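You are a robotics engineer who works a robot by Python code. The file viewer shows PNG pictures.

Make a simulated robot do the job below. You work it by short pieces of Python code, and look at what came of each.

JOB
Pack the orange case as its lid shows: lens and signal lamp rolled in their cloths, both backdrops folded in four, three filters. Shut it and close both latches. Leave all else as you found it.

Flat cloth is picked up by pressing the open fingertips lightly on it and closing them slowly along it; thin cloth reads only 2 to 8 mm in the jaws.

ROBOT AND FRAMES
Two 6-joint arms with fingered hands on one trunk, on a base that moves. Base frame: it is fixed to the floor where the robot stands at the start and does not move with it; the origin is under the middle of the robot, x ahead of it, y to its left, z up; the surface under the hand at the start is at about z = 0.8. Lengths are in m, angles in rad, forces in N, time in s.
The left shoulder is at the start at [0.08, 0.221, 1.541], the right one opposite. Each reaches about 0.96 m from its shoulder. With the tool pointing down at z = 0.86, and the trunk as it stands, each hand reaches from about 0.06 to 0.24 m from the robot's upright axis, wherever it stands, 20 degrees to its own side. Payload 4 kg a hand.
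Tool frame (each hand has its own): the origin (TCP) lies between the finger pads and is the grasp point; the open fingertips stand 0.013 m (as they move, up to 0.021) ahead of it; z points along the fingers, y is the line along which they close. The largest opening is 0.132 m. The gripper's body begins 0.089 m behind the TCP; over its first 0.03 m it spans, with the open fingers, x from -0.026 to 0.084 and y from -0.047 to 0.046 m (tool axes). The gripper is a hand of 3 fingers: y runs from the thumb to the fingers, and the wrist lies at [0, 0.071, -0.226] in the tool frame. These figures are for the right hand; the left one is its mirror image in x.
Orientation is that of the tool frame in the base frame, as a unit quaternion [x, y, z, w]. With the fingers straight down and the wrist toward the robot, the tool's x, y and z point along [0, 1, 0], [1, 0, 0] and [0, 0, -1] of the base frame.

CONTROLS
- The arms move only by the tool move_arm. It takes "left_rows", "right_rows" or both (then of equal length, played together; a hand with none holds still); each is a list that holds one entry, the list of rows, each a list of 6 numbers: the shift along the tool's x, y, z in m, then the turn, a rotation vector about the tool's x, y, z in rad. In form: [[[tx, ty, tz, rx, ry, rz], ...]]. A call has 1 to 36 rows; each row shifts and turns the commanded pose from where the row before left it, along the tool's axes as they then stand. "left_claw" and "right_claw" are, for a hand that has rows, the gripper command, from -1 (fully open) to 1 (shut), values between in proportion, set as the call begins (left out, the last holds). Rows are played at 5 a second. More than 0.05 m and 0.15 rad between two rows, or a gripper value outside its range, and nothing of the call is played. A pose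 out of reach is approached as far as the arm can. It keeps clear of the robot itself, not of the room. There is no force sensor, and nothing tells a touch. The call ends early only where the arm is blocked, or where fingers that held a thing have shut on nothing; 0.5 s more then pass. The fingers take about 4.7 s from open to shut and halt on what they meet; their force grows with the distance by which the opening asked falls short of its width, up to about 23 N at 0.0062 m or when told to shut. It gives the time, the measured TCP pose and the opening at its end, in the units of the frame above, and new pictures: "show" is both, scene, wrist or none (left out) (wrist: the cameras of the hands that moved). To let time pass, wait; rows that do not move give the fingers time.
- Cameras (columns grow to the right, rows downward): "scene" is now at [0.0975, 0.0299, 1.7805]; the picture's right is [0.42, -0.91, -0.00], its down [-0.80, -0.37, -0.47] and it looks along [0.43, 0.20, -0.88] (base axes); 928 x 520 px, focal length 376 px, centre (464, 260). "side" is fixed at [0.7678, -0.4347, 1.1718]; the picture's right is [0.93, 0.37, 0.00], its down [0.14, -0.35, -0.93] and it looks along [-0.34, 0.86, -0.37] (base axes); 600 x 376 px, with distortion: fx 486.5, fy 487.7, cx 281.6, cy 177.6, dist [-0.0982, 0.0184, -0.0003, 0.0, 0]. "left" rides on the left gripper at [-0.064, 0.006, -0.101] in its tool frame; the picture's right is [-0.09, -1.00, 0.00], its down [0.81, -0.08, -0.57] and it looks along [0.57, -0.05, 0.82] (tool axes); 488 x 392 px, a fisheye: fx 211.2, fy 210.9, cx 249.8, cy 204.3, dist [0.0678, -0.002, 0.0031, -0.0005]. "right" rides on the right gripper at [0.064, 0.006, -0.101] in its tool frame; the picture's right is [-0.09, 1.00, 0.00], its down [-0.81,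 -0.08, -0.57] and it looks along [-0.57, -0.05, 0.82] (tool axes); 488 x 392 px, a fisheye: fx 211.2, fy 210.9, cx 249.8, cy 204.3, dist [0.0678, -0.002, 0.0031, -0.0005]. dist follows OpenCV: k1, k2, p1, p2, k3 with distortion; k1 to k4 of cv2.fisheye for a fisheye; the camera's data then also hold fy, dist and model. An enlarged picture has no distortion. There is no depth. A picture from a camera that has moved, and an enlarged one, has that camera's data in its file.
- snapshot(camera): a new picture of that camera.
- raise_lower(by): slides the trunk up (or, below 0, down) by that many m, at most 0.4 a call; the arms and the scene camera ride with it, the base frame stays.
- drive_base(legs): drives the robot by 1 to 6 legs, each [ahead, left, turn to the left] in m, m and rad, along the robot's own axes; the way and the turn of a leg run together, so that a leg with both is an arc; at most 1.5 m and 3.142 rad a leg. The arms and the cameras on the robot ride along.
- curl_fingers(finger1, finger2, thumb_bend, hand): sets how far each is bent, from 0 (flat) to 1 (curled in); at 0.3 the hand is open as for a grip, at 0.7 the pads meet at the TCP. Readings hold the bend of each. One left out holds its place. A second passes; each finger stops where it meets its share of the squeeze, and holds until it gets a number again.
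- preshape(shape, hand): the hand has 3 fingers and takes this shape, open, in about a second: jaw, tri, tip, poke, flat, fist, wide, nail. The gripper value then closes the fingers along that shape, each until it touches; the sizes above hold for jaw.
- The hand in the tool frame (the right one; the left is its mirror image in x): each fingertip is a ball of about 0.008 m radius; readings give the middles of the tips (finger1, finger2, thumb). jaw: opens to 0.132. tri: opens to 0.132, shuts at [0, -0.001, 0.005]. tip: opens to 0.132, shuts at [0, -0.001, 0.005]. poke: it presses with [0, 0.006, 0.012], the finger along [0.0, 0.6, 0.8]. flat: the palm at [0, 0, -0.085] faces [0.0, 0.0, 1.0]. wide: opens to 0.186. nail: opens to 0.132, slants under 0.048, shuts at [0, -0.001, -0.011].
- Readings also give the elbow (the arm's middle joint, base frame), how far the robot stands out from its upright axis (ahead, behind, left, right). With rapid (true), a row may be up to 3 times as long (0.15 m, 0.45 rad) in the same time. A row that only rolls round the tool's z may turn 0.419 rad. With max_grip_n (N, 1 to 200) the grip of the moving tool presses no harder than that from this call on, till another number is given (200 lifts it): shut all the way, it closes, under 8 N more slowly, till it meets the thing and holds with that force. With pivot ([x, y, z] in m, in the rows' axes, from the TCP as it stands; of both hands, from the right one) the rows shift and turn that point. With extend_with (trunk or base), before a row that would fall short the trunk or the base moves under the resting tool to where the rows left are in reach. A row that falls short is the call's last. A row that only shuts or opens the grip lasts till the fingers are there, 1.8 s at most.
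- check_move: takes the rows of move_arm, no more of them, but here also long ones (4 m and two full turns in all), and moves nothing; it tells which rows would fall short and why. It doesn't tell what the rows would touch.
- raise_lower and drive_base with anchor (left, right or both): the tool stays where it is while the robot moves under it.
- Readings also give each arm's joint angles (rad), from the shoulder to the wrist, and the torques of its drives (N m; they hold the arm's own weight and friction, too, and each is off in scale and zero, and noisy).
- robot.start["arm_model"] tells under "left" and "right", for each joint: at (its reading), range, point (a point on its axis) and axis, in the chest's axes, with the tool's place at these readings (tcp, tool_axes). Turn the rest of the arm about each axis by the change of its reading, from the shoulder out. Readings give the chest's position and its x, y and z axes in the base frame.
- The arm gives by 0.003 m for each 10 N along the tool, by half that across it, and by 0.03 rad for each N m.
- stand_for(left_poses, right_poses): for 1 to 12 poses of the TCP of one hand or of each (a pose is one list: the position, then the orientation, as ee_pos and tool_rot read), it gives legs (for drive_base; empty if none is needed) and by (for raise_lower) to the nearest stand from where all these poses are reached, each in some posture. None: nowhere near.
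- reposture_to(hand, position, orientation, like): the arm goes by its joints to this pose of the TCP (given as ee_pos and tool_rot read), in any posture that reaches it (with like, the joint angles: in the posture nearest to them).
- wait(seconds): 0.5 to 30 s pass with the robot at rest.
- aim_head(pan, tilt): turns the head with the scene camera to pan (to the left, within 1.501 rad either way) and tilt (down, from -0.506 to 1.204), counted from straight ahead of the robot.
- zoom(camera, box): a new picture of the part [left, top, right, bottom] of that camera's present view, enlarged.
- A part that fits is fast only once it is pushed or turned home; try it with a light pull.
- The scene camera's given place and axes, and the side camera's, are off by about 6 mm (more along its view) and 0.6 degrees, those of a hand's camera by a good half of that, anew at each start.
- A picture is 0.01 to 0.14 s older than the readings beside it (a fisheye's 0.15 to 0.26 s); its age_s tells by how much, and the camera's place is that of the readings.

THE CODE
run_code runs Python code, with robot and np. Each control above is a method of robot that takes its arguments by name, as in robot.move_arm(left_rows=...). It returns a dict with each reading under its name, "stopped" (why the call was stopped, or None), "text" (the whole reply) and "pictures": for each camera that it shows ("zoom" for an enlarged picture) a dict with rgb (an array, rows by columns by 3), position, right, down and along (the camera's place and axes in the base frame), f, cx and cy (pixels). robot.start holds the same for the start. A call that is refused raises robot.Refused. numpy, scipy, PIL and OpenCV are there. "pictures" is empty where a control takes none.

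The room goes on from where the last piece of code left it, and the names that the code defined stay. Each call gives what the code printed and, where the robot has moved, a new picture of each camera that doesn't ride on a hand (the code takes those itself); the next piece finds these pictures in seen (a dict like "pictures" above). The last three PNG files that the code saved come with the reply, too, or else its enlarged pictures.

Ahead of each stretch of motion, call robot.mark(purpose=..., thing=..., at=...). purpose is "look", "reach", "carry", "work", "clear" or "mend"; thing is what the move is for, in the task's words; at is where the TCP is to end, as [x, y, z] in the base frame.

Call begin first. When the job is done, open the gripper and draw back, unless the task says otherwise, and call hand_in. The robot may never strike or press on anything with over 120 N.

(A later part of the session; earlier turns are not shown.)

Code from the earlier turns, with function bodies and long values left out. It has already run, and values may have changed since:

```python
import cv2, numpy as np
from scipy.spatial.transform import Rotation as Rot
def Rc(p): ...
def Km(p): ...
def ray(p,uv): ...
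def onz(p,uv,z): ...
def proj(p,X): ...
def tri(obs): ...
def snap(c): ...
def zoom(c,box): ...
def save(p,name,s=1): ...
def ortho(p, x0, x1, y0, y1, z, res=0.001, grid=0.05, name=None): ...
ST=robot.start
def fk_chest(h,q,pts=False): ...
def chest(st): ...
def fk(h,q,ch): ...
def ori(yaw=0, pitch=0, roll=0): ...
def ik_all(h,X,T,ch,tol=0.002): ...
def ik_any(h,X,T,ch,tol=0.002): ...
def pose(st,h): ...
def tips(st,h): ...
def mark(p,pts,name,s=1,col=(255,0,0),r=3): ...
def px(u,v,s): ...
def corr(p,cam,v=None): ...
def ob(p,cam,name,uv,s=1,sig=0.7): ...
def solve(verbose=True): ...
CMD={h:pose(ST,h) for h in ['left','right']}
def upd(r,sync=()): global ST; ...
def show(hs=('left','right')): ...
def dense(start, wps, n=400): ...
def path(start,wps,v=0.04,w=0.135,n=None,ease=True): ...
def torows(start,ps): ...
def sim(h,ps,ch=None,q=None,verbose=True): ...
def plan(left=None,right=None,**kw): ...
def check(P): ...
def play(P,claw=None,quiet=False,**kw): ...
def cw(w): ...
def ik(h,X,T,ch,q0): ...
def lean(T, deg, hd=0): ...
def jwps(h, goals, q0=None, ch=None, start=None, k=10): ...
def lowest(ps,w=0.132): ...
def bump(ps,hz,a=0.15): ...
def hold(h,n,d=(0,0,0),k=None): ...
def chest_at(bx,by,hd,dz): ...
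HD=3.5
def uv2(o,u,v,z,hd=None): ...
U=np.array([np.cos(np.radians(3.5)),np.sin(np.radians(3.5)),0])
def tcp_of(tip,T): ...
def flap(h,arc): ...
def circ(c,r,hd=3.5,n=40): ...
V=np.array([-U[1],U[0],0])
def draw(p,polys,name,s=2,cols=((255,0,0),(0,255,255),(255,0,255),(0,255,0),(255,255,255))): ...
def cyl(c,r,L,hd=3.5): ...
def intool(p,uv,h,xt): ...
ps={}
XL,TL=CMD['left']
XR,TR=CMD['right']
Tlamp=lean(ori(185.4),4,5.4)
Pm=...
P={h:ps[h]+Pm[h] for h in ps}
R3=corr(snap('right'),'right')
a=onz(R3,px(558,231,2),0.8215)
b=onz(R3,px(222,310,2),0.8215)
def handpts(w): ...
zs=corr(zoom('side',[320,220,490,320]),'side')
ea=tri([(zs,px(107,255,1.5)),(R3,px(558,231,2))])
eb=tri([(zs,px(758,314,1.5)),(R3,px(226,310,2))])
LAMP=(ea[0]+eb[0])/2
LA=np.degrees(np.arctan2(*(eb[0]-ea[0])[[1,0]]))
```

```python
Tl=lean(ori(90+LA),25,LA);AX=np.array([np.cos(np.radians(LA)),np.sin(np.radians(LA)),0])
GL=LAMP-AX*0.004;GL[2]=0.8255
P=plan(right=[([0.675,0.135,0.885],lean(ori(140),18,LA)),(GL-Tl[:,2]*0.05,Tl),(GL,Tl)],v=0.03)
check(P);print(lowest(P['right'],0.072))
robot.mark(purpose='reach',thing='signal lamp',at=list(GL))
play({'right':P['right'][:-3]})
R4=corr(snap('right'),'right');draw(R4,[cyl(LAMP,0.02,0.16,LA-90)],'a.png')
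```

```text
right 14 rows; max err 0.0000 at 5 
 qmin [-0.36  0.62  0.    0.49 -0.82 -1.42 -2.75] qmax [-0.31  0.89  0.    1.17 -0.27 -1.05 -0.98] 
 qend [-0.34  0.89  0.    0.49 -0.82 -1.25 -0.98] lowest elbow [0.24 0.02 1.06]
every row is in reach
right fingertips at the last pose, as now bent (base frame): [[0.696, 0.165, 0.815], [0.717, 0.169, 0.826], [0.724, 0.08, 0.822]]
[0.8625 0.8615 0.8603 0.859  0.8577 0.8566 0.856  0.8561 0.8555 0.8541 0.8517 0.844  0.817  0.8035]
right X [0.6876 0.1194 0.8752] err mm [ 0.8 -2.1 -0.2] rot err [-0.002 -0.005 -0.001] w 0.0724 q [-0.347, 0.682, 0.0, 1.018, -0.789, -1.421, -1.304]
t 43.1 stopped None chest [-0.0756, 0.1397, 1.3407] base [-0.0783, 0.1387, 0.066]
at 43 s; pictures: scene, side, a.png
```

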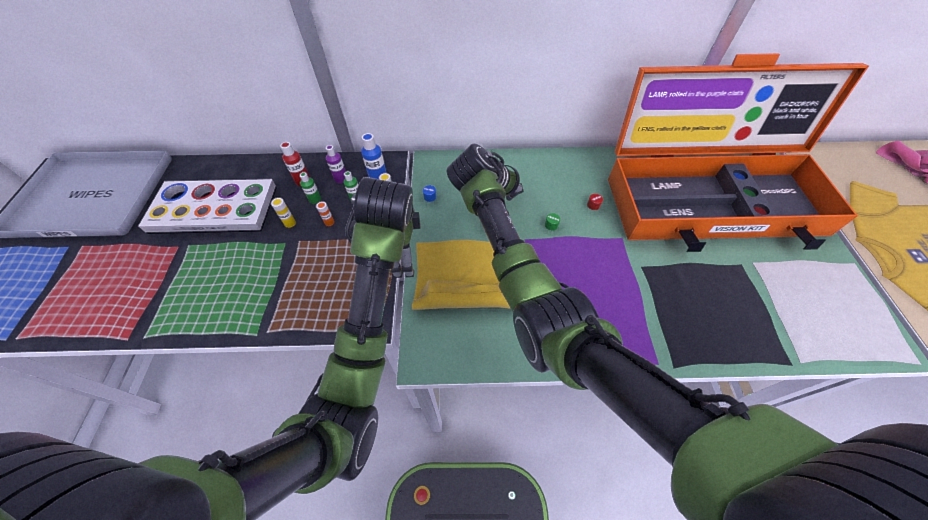

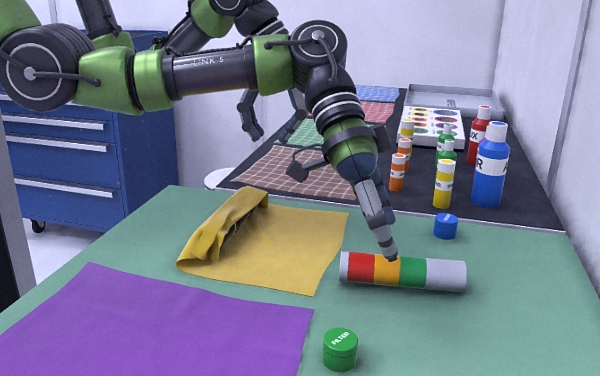

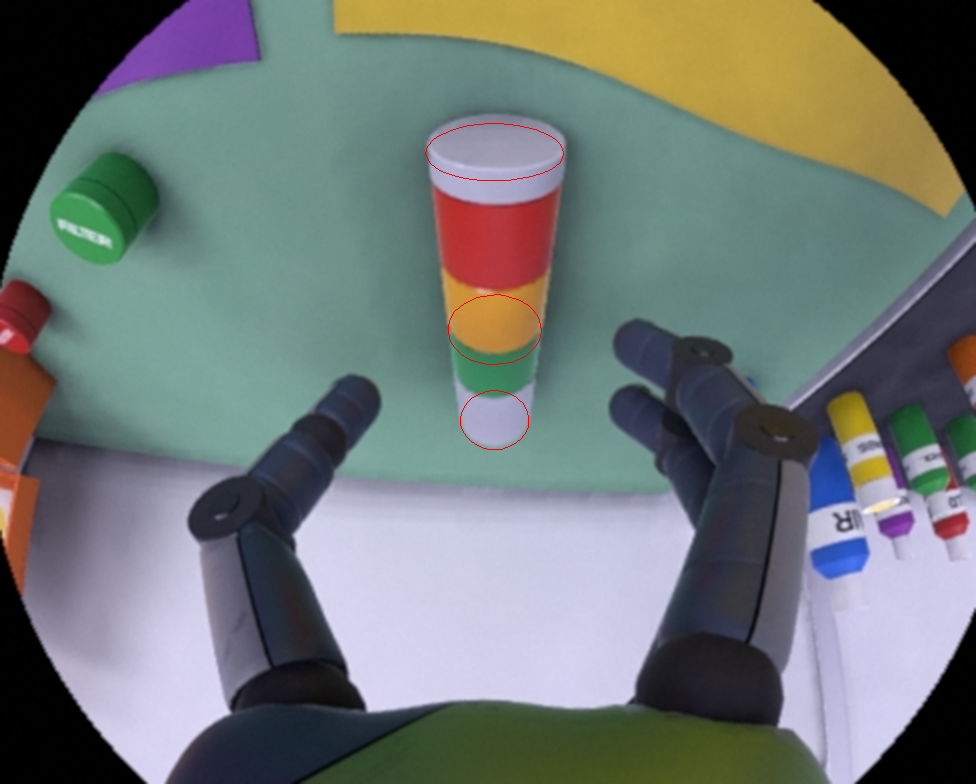

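```python
GL2=GL+[0,0.001,-0.0005]
play(plan(right=[(GL2-Tl[:,2]*0.03,Tl),(GL2,Tl)],v=0.02),quiet=True)
play({'right':hold('right',8)},claw=1,max_grip_n=15)
print(ST['right_fingertips'])
save(snap('right'),'a.png',2)
ortho(corr(zoom('scene',[400,230,540,320]),'scene'),0.36,0.66,0.0,0.34,0.845,0.0005,name='c.png');
zs=corr(zoom('side',[160,180,280,280]),'side');draw(zs,[cyl([x,0.171,0.8245],0.0225,0.147) for x in (0.44,)],'b.png',2)
```

```text
right X [0.7136 0.1248 0.8246] err mm [ 1.7 -1.3 -0.4] rot err [0.    0.001 0.001] w 0.0356 q [-0.34, 0.857, 0.0, 0.552, -0.815, -1.265, -1.009]
t 48.4 stopped None chest [-0.0752, 0.1398, 1.3407] base [-0.0783, 0.1387, 0.066]
[[0.0126, 0.0254, 0.0051], [-0.0118, 0.0244, 0.0047], [0.0002, -0.0265, 0.003]]
at 48 s; pictures: scene, side, a.png, c.png, b.png
```

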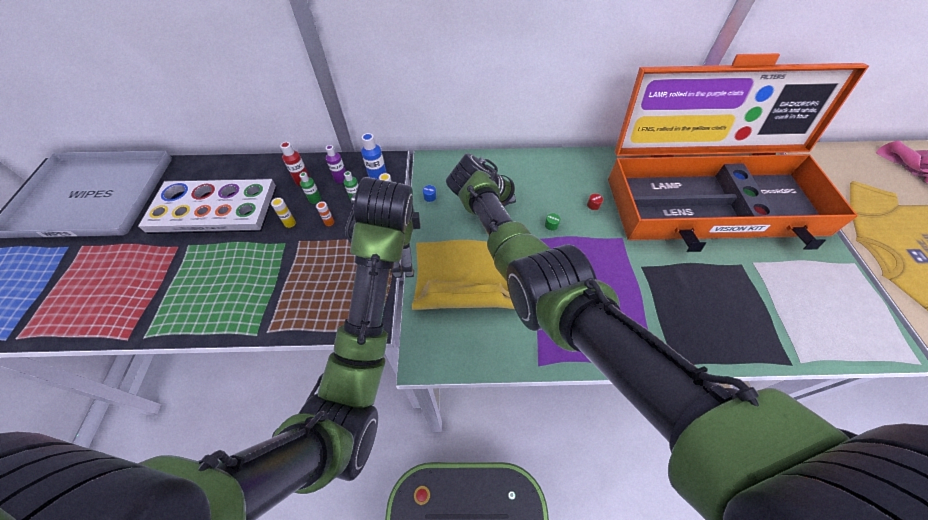

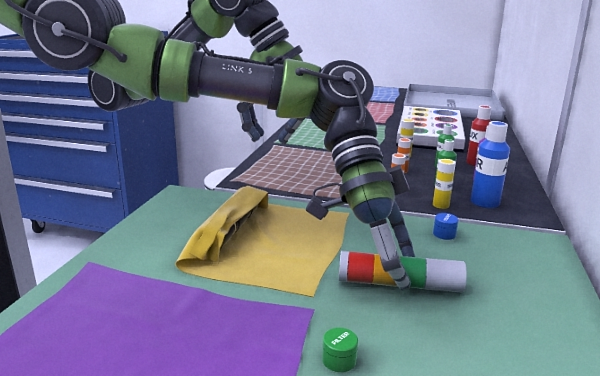

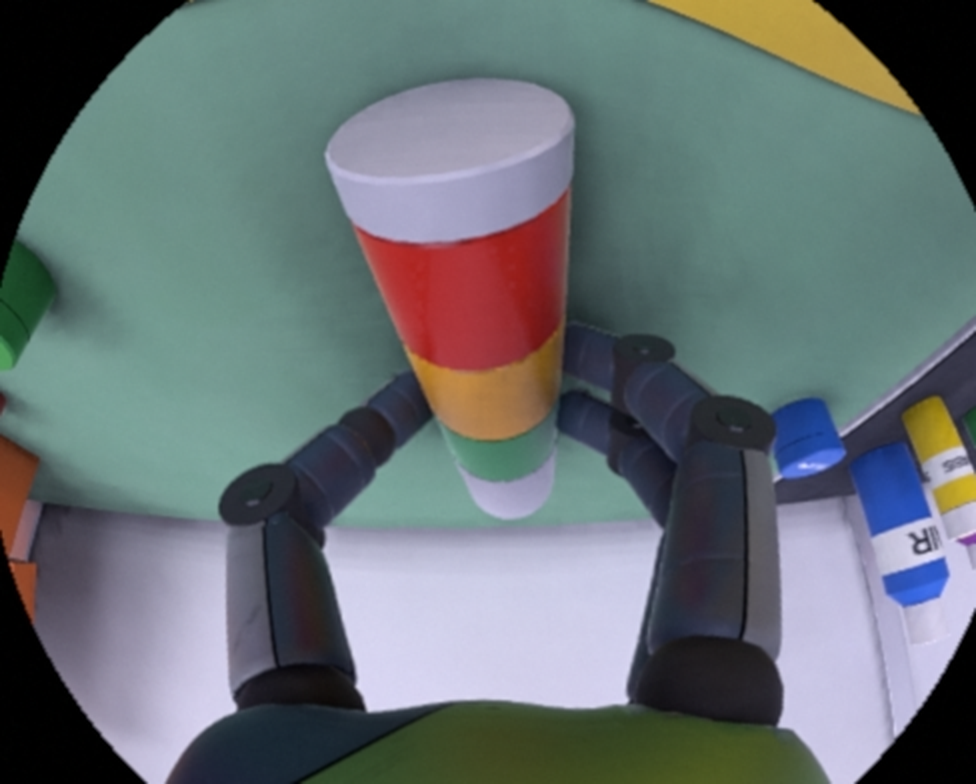

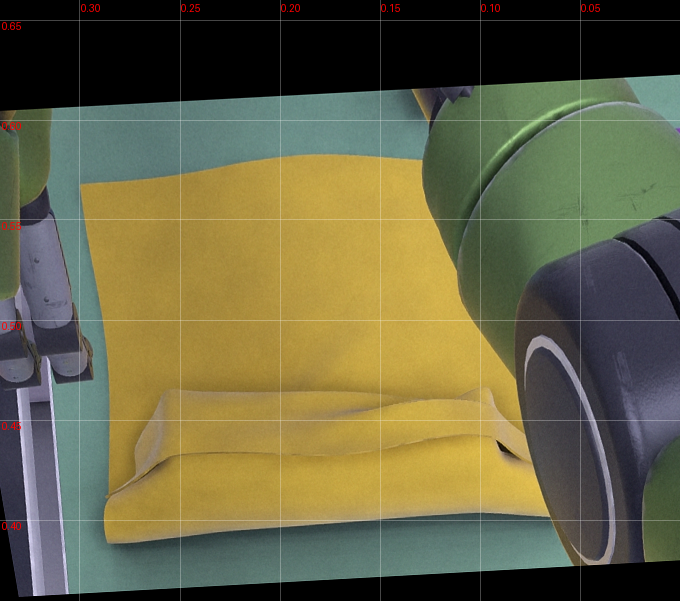

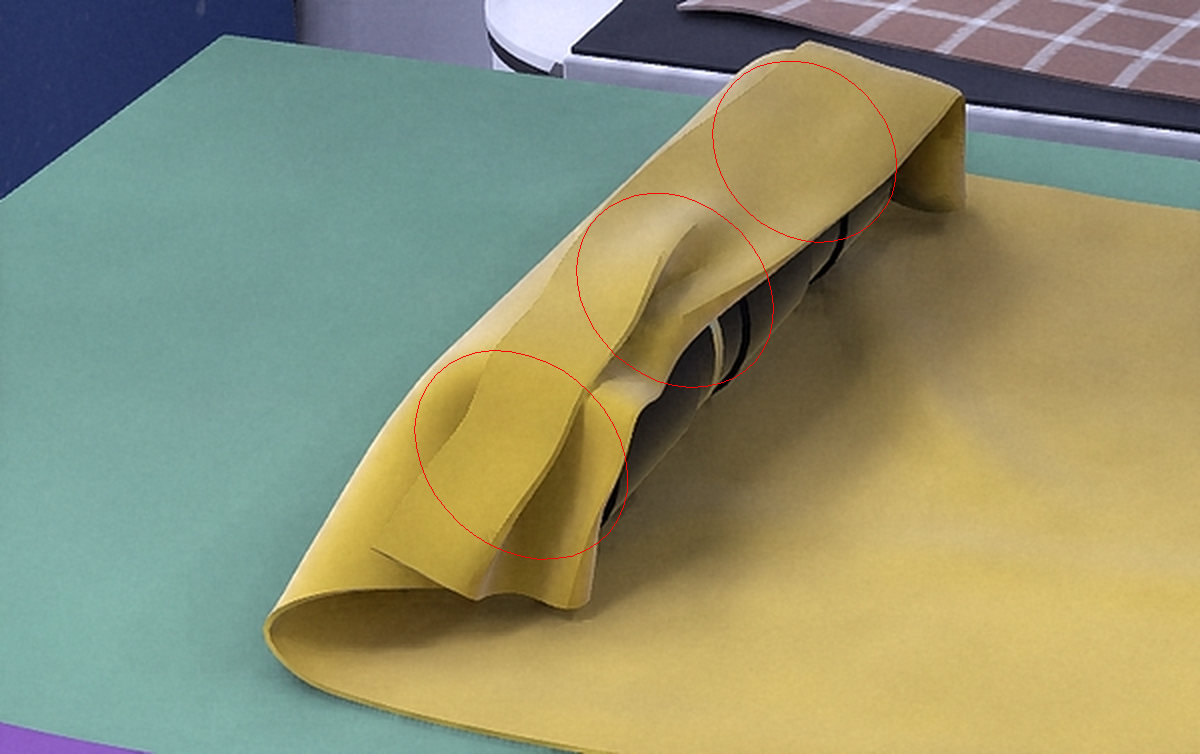

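```python
def Rz(d): return Rot.from_euler('z',d,degrees=True).as_matrix()
PROF=np.array([[0.007,0.005],[0.0245,-0.0135],[0.038,-0.0435]])
def stroke(c0,R,ln=33,a0=-22,a1=18,rho=0.0085,maxd=1,hd=None,grow=0.0):
    # c0: centre of the roll; R: distance from centre to its top, less the press. returns TCP poses and travel
    hd=HD if hd is None else hd;u=np.array([np.cos(np.radians(hd)),np.sin(np.radians(hd)),0])
    T=lean(ori(180+hd),ln,hd)
    Pw=np.array([[0,y,z] for y,z in PROF])@T.T;P2=np.c_[Pw@u,Pw[:,2]]
    ang=[np.arctan2(-(P2[i][1]-P2[i+1][1]),P2[i][0]-P2[i+1][0]) for i in range(2)]
    A=[np.radians(a0)]+ang+[np.radians(a1)];C=[]
    for i in range(3):
        for a in np.linspace(A[i],max(A[i],A[i+1]),8): C.append(P2[i]-(R+rho)*np.array([np.sin(a),np.cos(a)]))
    C=np.array(C);s=np.r_[0,np.cumsum(np.linalg.norm(np.diff(C,axis=0),axis=1)+1e-9)]
    L=min(s[-1],maxd);d=np.linspace(0,L,16)
    out=[(np.array(c0)+u*(di-np.interp(di,s,C[:,0]))+[0,0,-np.interp(di,s,C[:,1])+grow*di/L],T) for di in d]
    return out,L
sk,Ls=stroke([0.439,0.171,0.8245],0.0225+0.002-0.002)
print(np.array([p[0] for p in sk]),Ls)
Xs,Ts=sk[0]
P=plan(left=[([0.43,0.25,0.92],lean(ori(184),15,HD)),(Xs+[0,0,0.022],Ts)],
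       right=[(GL2+[-0.015,-0.003,0.05],Tl),([0.58,0.02,0.915],Rz(25)@Tl),([0.38,-0.085,0.93],Rz(60)@Tl)],v=0.035)
check(P)
robot.mark(purpose='carry',thing='signal lamp',at=[0.38,-0.085,0.93])
play(P,claw={'left':1},max_grip_n=15)
print(ST['left_fingertips'],ST['left_joint torques'])
save(snap('left'),'a.png',2);save(snap('right'),'b.png',1.5)
zs=corr(zoom('side',[140,150,300,280]),'side');X,T=pose(ST,'left');draw(zs,[X+np.array([[0.012,y,z] for y,z in PROF])@T.T],'c.png',2)
```

```text
[[0.4306 0.1705 0.8612]
 [0.442  0.1712 0.8629]
 [0.4537 0.1719 0.8635]
 [0.4654 0.1726 0.863 ]
 [0.4769 0.1733 0.8616]
 [0.4885 0.174  0.8603]
 [0.5    0.1747 0.8589]
 [0.5116 0.1754 0.8575]
 [0.5231 0.1761 0.856 ]
 [0.5343 0.1768 0.8538]
 [0.5451 0.1775 0.8507]
 [0.5559 0.1782 0.8475]
 [0.5667 0.1788 0.8443]
 [0.5775 0.1795 0.8411]
 [0.5883 0.1801 0.838 ]
 [0.599  0.1808 0.8348]] 0.08799058927680295
left 14 rows; max err 0.0000 at 11 
 qmin [-0.72 -0.11  0.    1.99 -0.9  -1.6  -2.91] qmax [-0.24  0.22  0.    2.16 -0.18 -0.94 -2.25] 
 qend [-0.72 -0.11  0.    2.   -0.9  -0.94 -2.25] lowest elbow [-0.01  0.36  0.96]
right 14 rows; max err 0.0000 at 12 
 qmin [-0.35 -0.15  0.    0.64 -0.8  -1.45 -2.85] qmax [ 0.34  0.83  0.    2.35  0.3  -1.32 -1.06] 
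 qend [ 0.34 -0.15  0.    2.35  0.3  -1.45 -2.85] lowest elbow [ 0.   -0.07  0.96]
every row is in reach
left fingertips at the last pose, as now bent (base frame): [[0.415, 0.181, 0.866], [0.417, 0.157, 0.865], [0.454, 0.171, 0.892]]
right fingertips at the last pose, as now bent (base frame): [[0.354, -0.087, 0.92], [0.361, -0.066, 0.93], [0.406, -0.093, 0.927]]
left X [0.4311 0.1701 0.883 ] err mm [ 0.5 -0.4 -0.2] rot err [ 0.004 -0.001 -0.005] w 0.0 q [-0.728, -0.113, 0.0, 2.0, -0.902, -0.937, -2.251]
right X [ 0.3811 -0.0864  0.9292] err mm [ 1.1 -1.4 -0.8] rot err [ 0.004 -0.004  0.001] w 0.0356 q [0.349, -0.155, 0.0, 2.353, 0.312, -1.442, -2.861]
t 52.5 stopped None chest [-0.0777, 0.1385, 1.3407] base [-0.0783, 0.1387, 0.066]
[[-0.0125, 0.0042, 0.0048], [0.0119, 0.0034, 0.0049], [-0.0001, -0.0049, 0.0045]] [0.3, 5.76, -0.33, 5.87, -0.78, 0.43, 0.0]
at 53 s; pictures: scene, side, a.png, b.png, c.png
```

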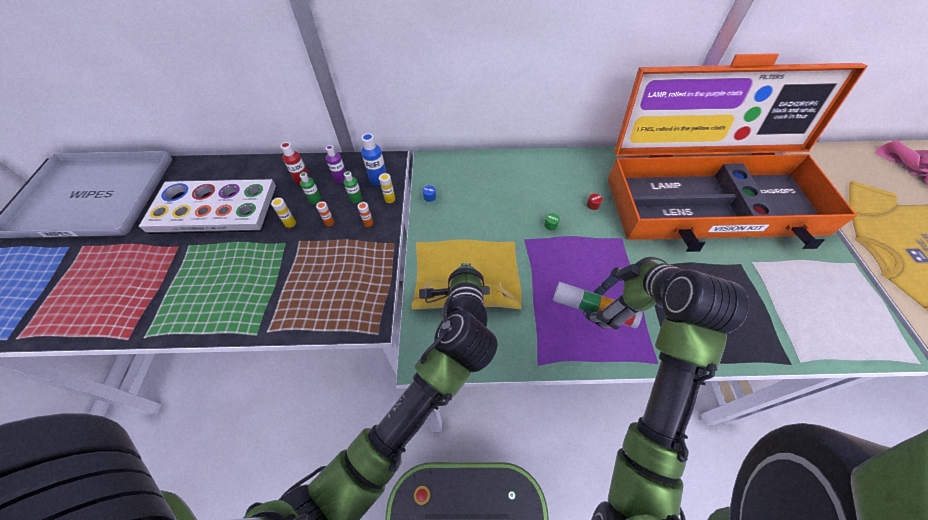

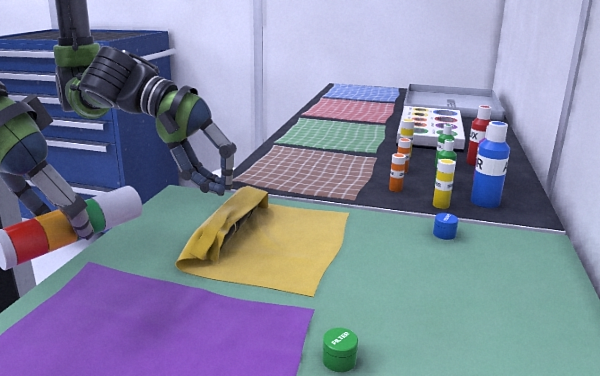

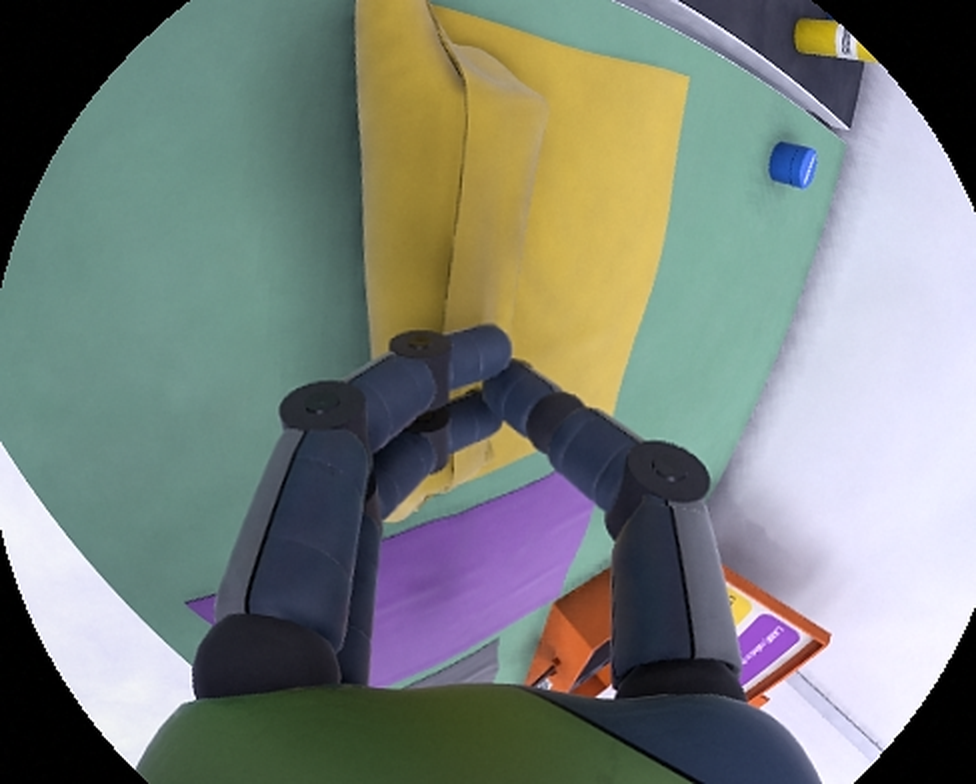

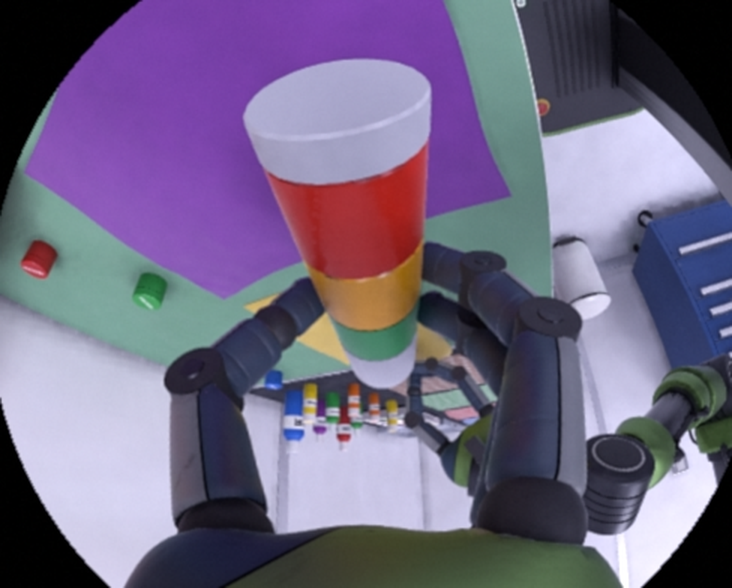

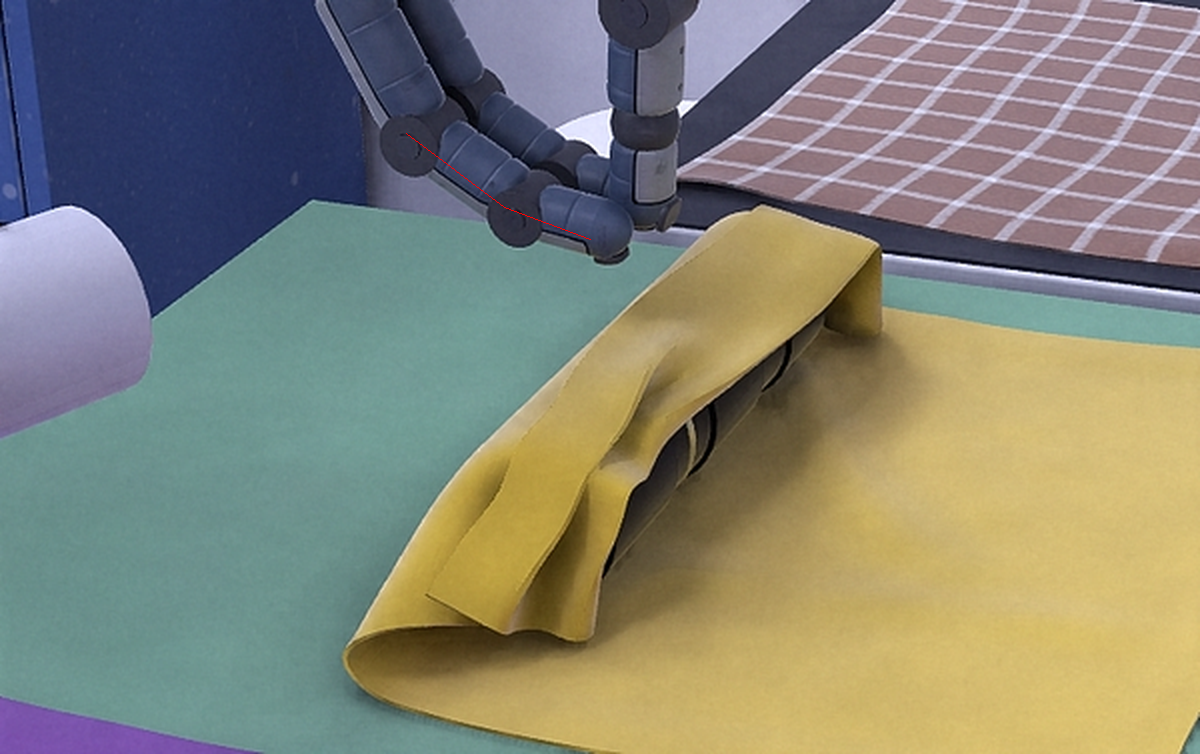

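```python
print(intool(zs,px(514,222,2),'left',0.022),intool(zs,px(408,147,2),'left',0.023))
PROF=np.array([[0.004,0.005],[0.0225,-0.0125],[0.037,-0.043]])
sk,Ls=stroke([0.439,0.171,0.8245],0.0225+0.0015-0.002)
robot.mark(purpose='work',thing='lens rolled in the yellow cloth',at=list(sk[-1][0]))
play(plan(left=[sk[0]],v=0.008));print(ST['left_joint torques'],ST['left_fingertips'])
play({'left':sk[1:8]});print(ST['left_joint torques'],ST['left_fingertips'])
save(snap('left'),'a.png',2)
save(zoom('side',[160,160,330,290]),'c.png',2)
```

```text
[ 0.022   0.0173 -0.01  ] [ 0.023   0.032  -0.0408]
left X [0.4287 0.1702 0.8583] err mm [ 0.5 -0.1 -0.9] rot err [ 0.005  0.001 -0.005] w 0.0 q [-0.731, -0.129, 0.0, 1.943, -0.951, -0.897, -2.175]
t 54.7 stopped None chest [-0.0778, 0.1385, 1.3407] base [-0.0783, 0.1387, 0.066]
[-0.07, 5.88, -0.46, 5.51, -0.75, 0.29, -0.03] [[-0.0121, 0.0018, 0.0043], [0.0132, 0.0021, 0.0054], [0.0003, -0.0032, 0.0026]]
left X [0.5105 0.1753 0.8561] err mm [ 1.2  0.  -0.5] rot err [ 0.006 -0.    -0.003] w 0.0 q [-0.593, 0.04, 0.0, 1.758, -0.855, -0.782, -2.271]
t 56.7 stopped None chest [-0.0772, 0.1384, 1.3407] base [-0.0783, 0.1387, 0.066]
[-0.46, 8.04, -0.21, 6.36, -0.99, 0.46, 0.05] [[-0.0116, 0.0037, 0.0044], [0.0113, 0.0029, 0.0053], [-0.0001, -0.005, 0.0029]]
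at 57 s; pictures: scene, side, a.png, c.png
```

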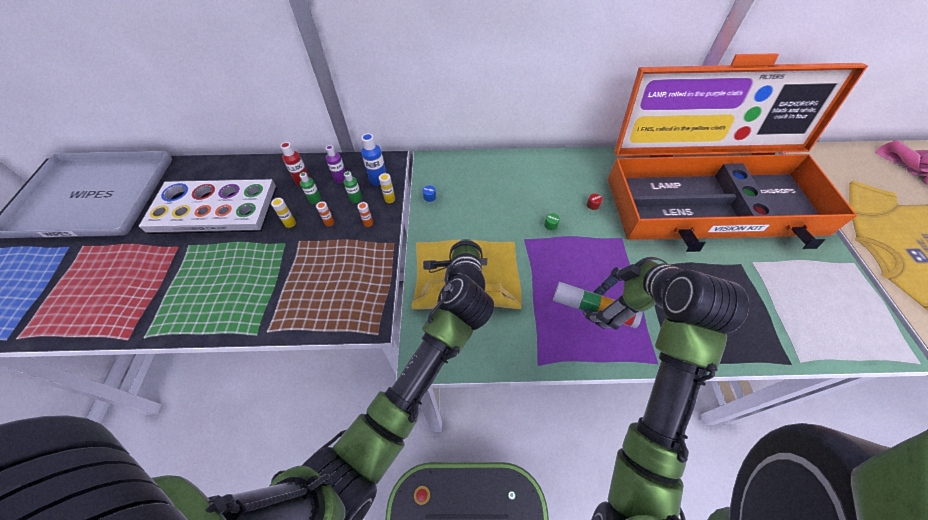

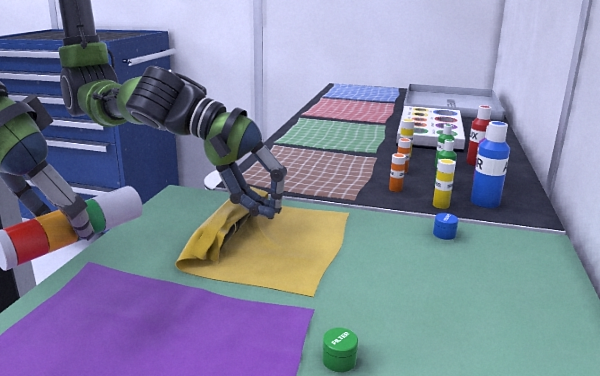

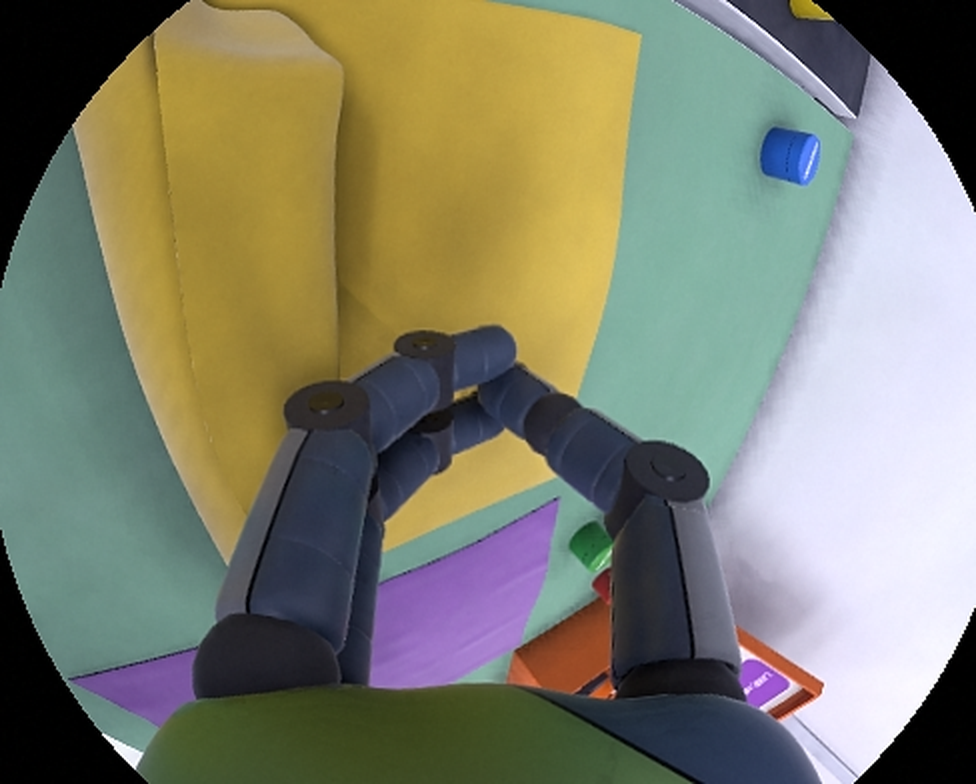

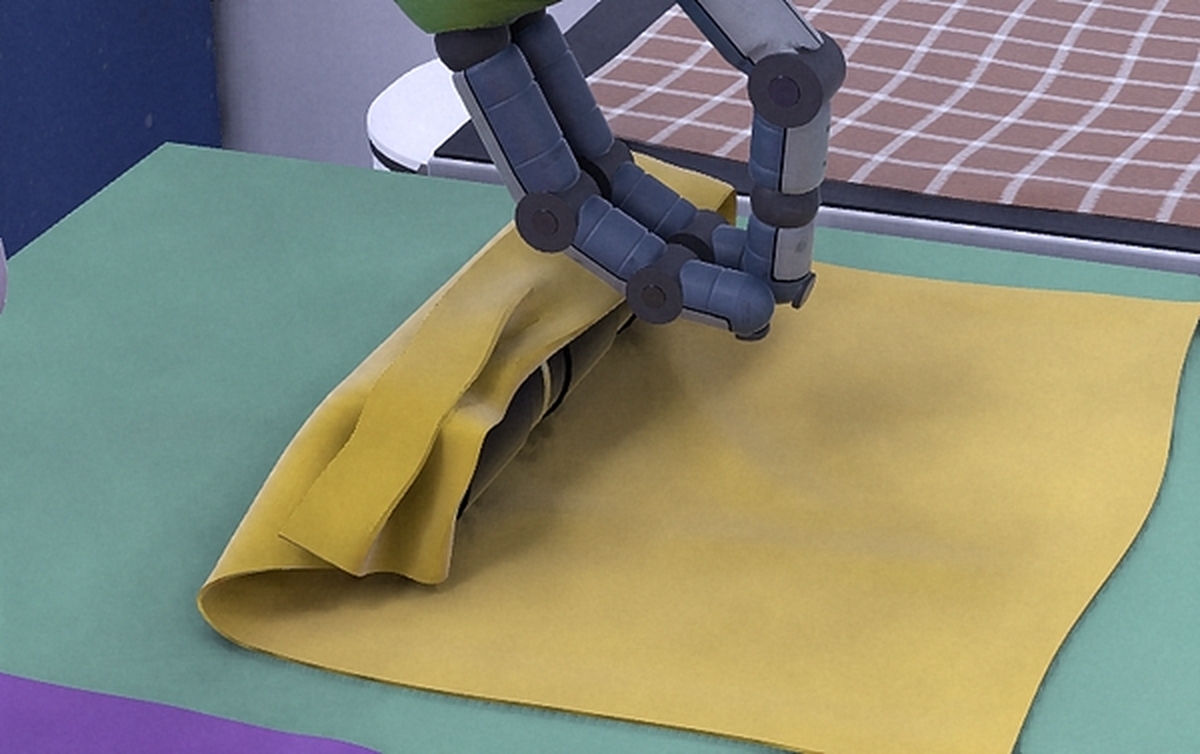

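```python
PROF=np.array([[0.003,0.005],[0.0185,-0.011],[0.033,-0.042]])
sk,Ls=stroke([0.439,0.171,0.823],0.021,rho=0.008,a0=-18,a1=15)
print(np.array([p[0] for p in sk])[::3],Ls)
X,T=CMD['left'];Xs,Ts=sk[0]
robot.mark(purpose='mend',thing='lens rolled in the yellow cloth',at=list(Xs))
play(plan(left=[([0.48,0.174,0.867],T),(Xs+[0.002,0,0.012],Ts),(Xs,Ts)],v=0.02));print(ST['left_joint torques'],ST['left_fingertips'])
save(snap('left'),'a.png',2)
save(zoom('side',[160,160,330,290]),'c.png',2)
```

```text
[[0.4298 0.1704 0.8564]
 [0.4623 0.1724 0.8569]
 [0.4945 0.1744 0.8533]
 [0.526  0.1763 0.8477]
 [0.5562 0.1782 0.839 ]
 [0.5864 0.18   0.8304]] 0.081768576302621
left X [0.4307 0.1698 0.8572] err mm [ 0.9 -0.6  0.8] rot err [ 0.004 -0.001 -0.005] w 0.0 q [-0.73, -0.126, 0.0, 1.934, -0.953, -0.892, -2.171]
t 58.5 stopped None chest [-0.0781, 0.1386, 1.3408] base [-0.0783, 0.1387, 0.066]
[0.13, 5.18, 0.34, 4.93, -0.44, 0.35, 0.1] [[-0.0118, 0.002, 0.0042], [0.0121, 0.0012, 0.004], [-0.0005, -0.004, 0.0031]]
at 59 s; pictures: scene, side, a.png, c.png
```

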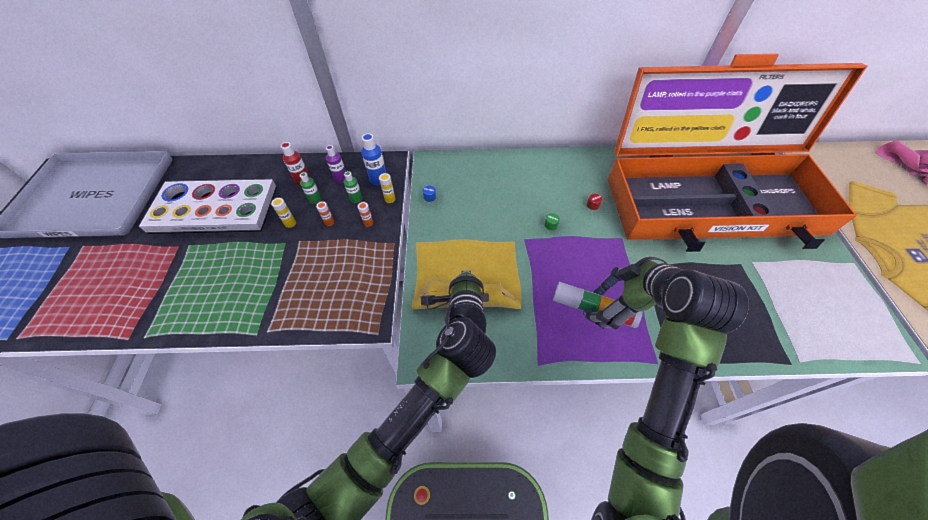

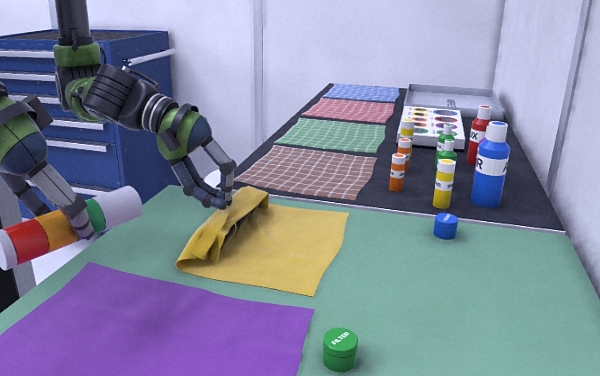

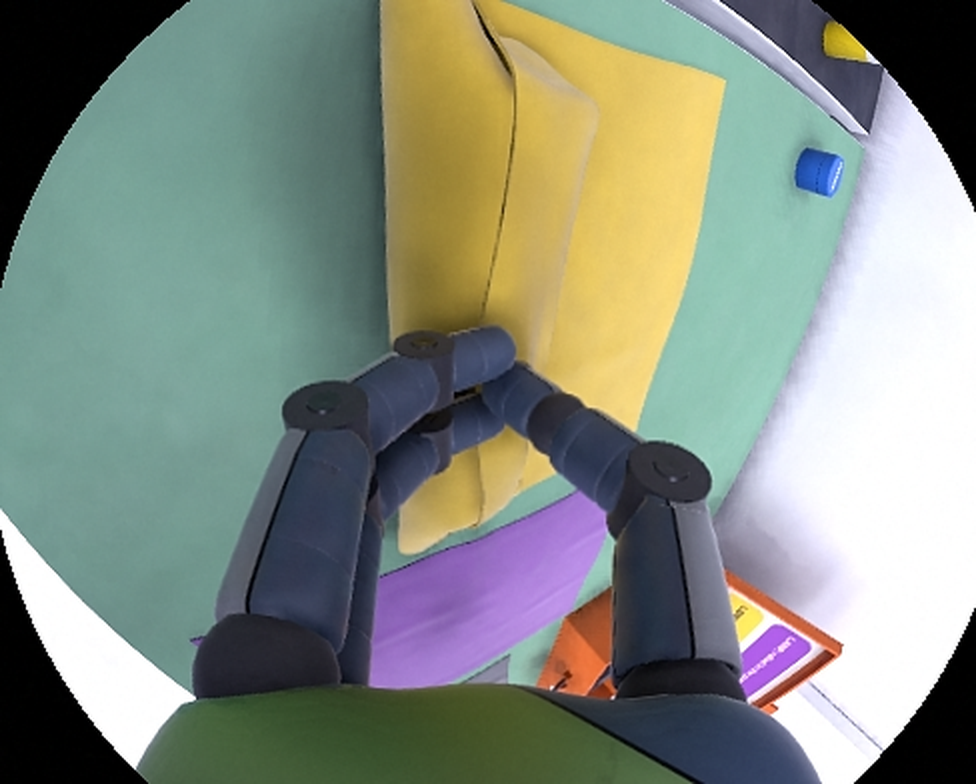

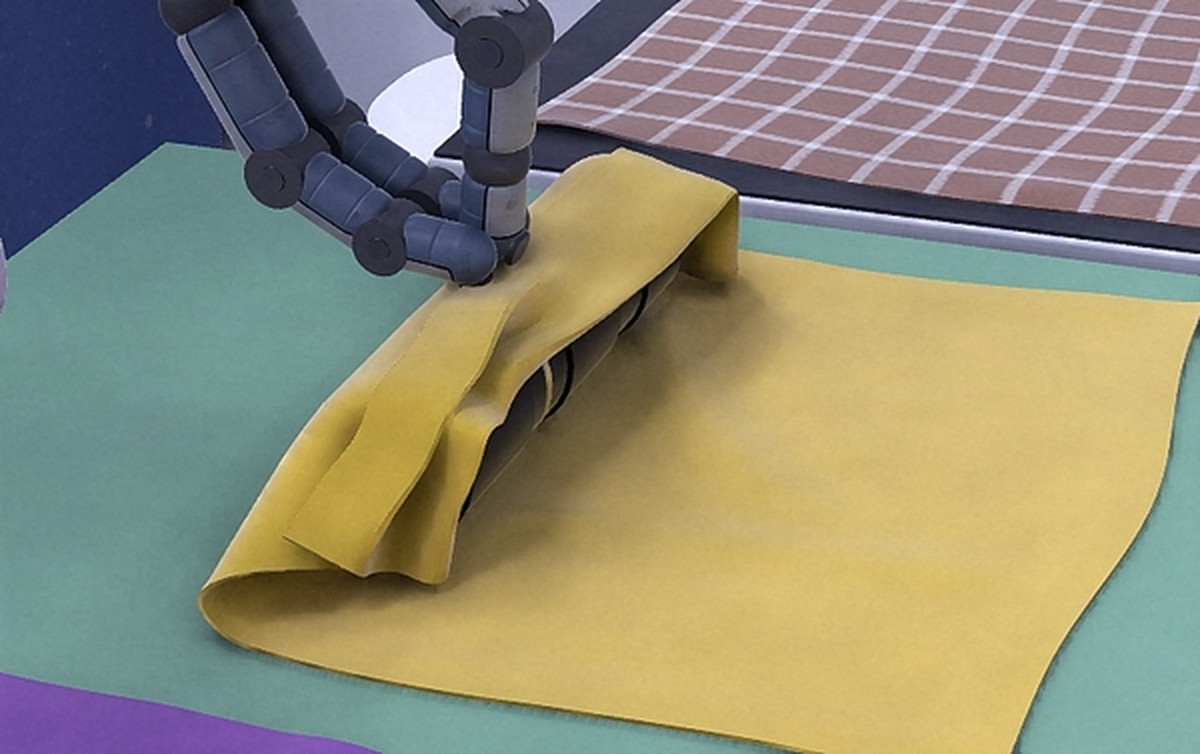

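```python
sk,Ls=stroke([0.439,0.171,0.823],0.0195,rho=0.008,a0=-18,a1=15)
robot.mark(purpose='work',thing='lens rolled in the yellow cloth',at=list(sk[-1][0]))
play({'left':sk[0:7]});print(ST['left_joint torques'],ST['left_fingertips'])
save(snap('left'),'a.png',2)
save(zoom('side',[160,160,330,290]),'c.png',2)
```

```text
left X [0.4954 0.1742 0.8539] err mm [ 1.5 -0.2  2.1] rot err [ 0.004  0.002 -0.004] w 0.0 q [-0.614, 0.009, 0.0, 1.787, -0.873, -0.798, -2.25]
t 60.9 stopped None chest [-0.078, 0.1385, 1.3407] base [-0.0783, 0.1387, 0.066]
[-0.33, 5.44, 0.25, 3.39, 0.14, 0.07, 0.06] [[-0.0123, -0.0006, 0.0042], [0.0127, 0.0, 0.0043], [-0.0005, -0.004, 0.0031]]
at 61 s; pictures: scene, side, a.png, c.png
```

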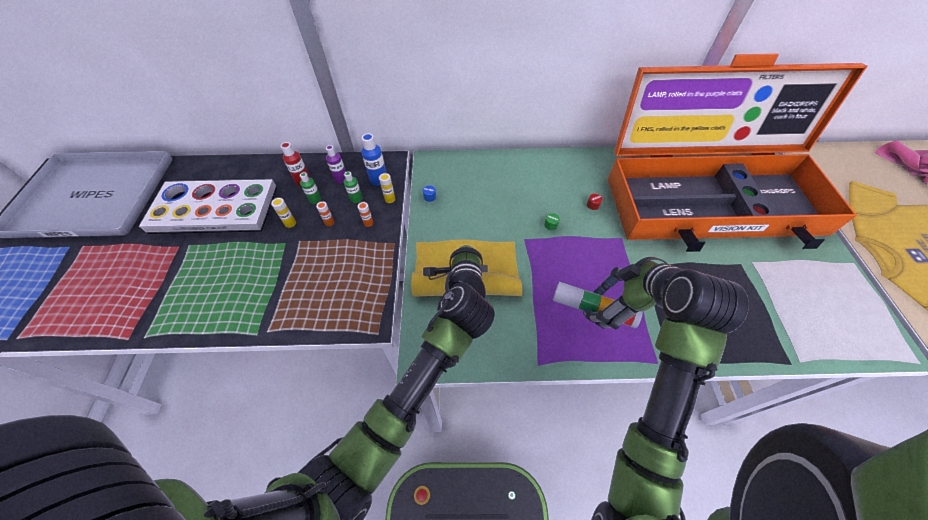

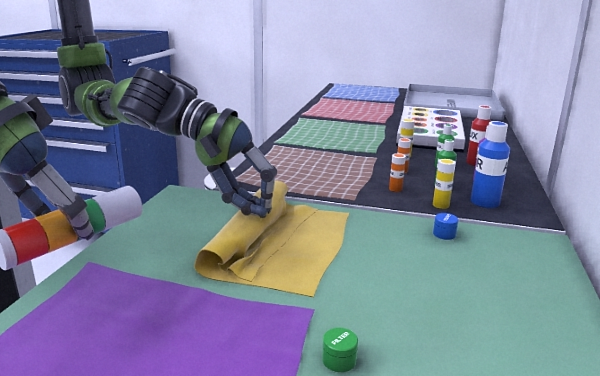

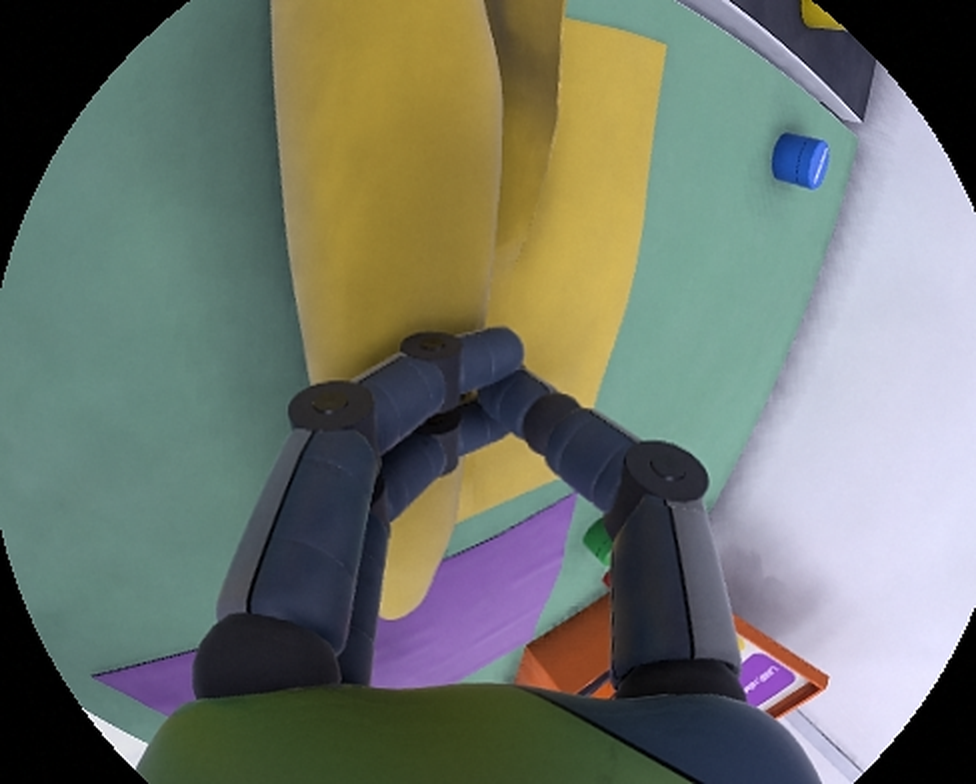

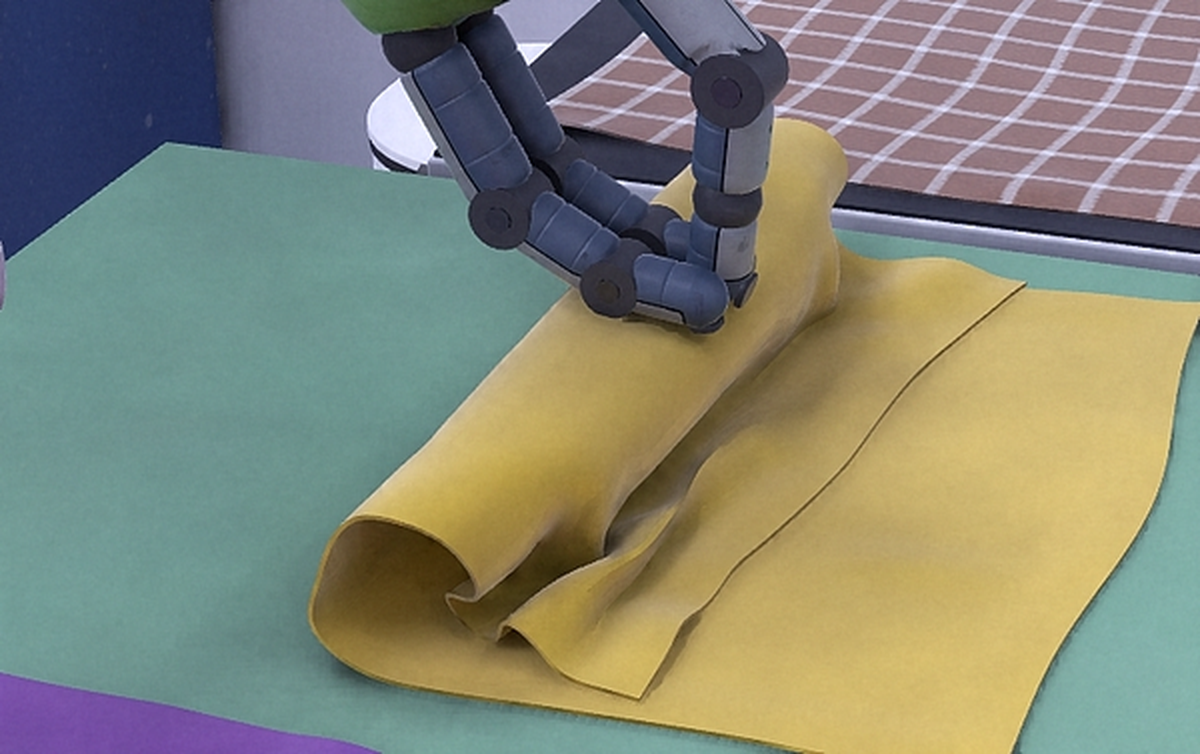

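```python
play({'left':[(x+[0,0,0.0005],t) for x,t in sk[7:]]});print(ST['left_joint torques'],ST['left_fingertips'])
save(snap('left'),'a.png',2)
zs=corr(zoom('side',[190,160,360,300]),'side');draw(zs,[cyl(np.array([0.439,0.171,0.824])+U*Ls,0.0235,0.147)],'c.png',2)
ortho(corr(zoom('scene',[400,230,540,320]),'scene'),0.42,0.66,0.0,0.34,0.825,0.0005,name='b.png');
```

```text
left X [0.5869 0.1791 0.8322] err mm [ 2.6 -0.8  2.6] rot err [ 0.002  0.01  -0.006] w 0.0 q [-0.499, 0.216, 0.0, 1.473, -0.846, -0.648, -2.25]
t 65.5 stopped None chest [-0.0771, 0.1383, 1.3407] base [-0.0783, 0.1387, 0.066]
[-1.08, 5.73, 0.06, 2.1, 0.15, -0.2, 0.07] [[-0.0123, -0.0006, 0.0042], [0.0127, 0.0, 0.0043], [0.0007, -0.0028, 0.0023]]
at 66 s; pictures: scene, side, a.png, c.png, b.png
```

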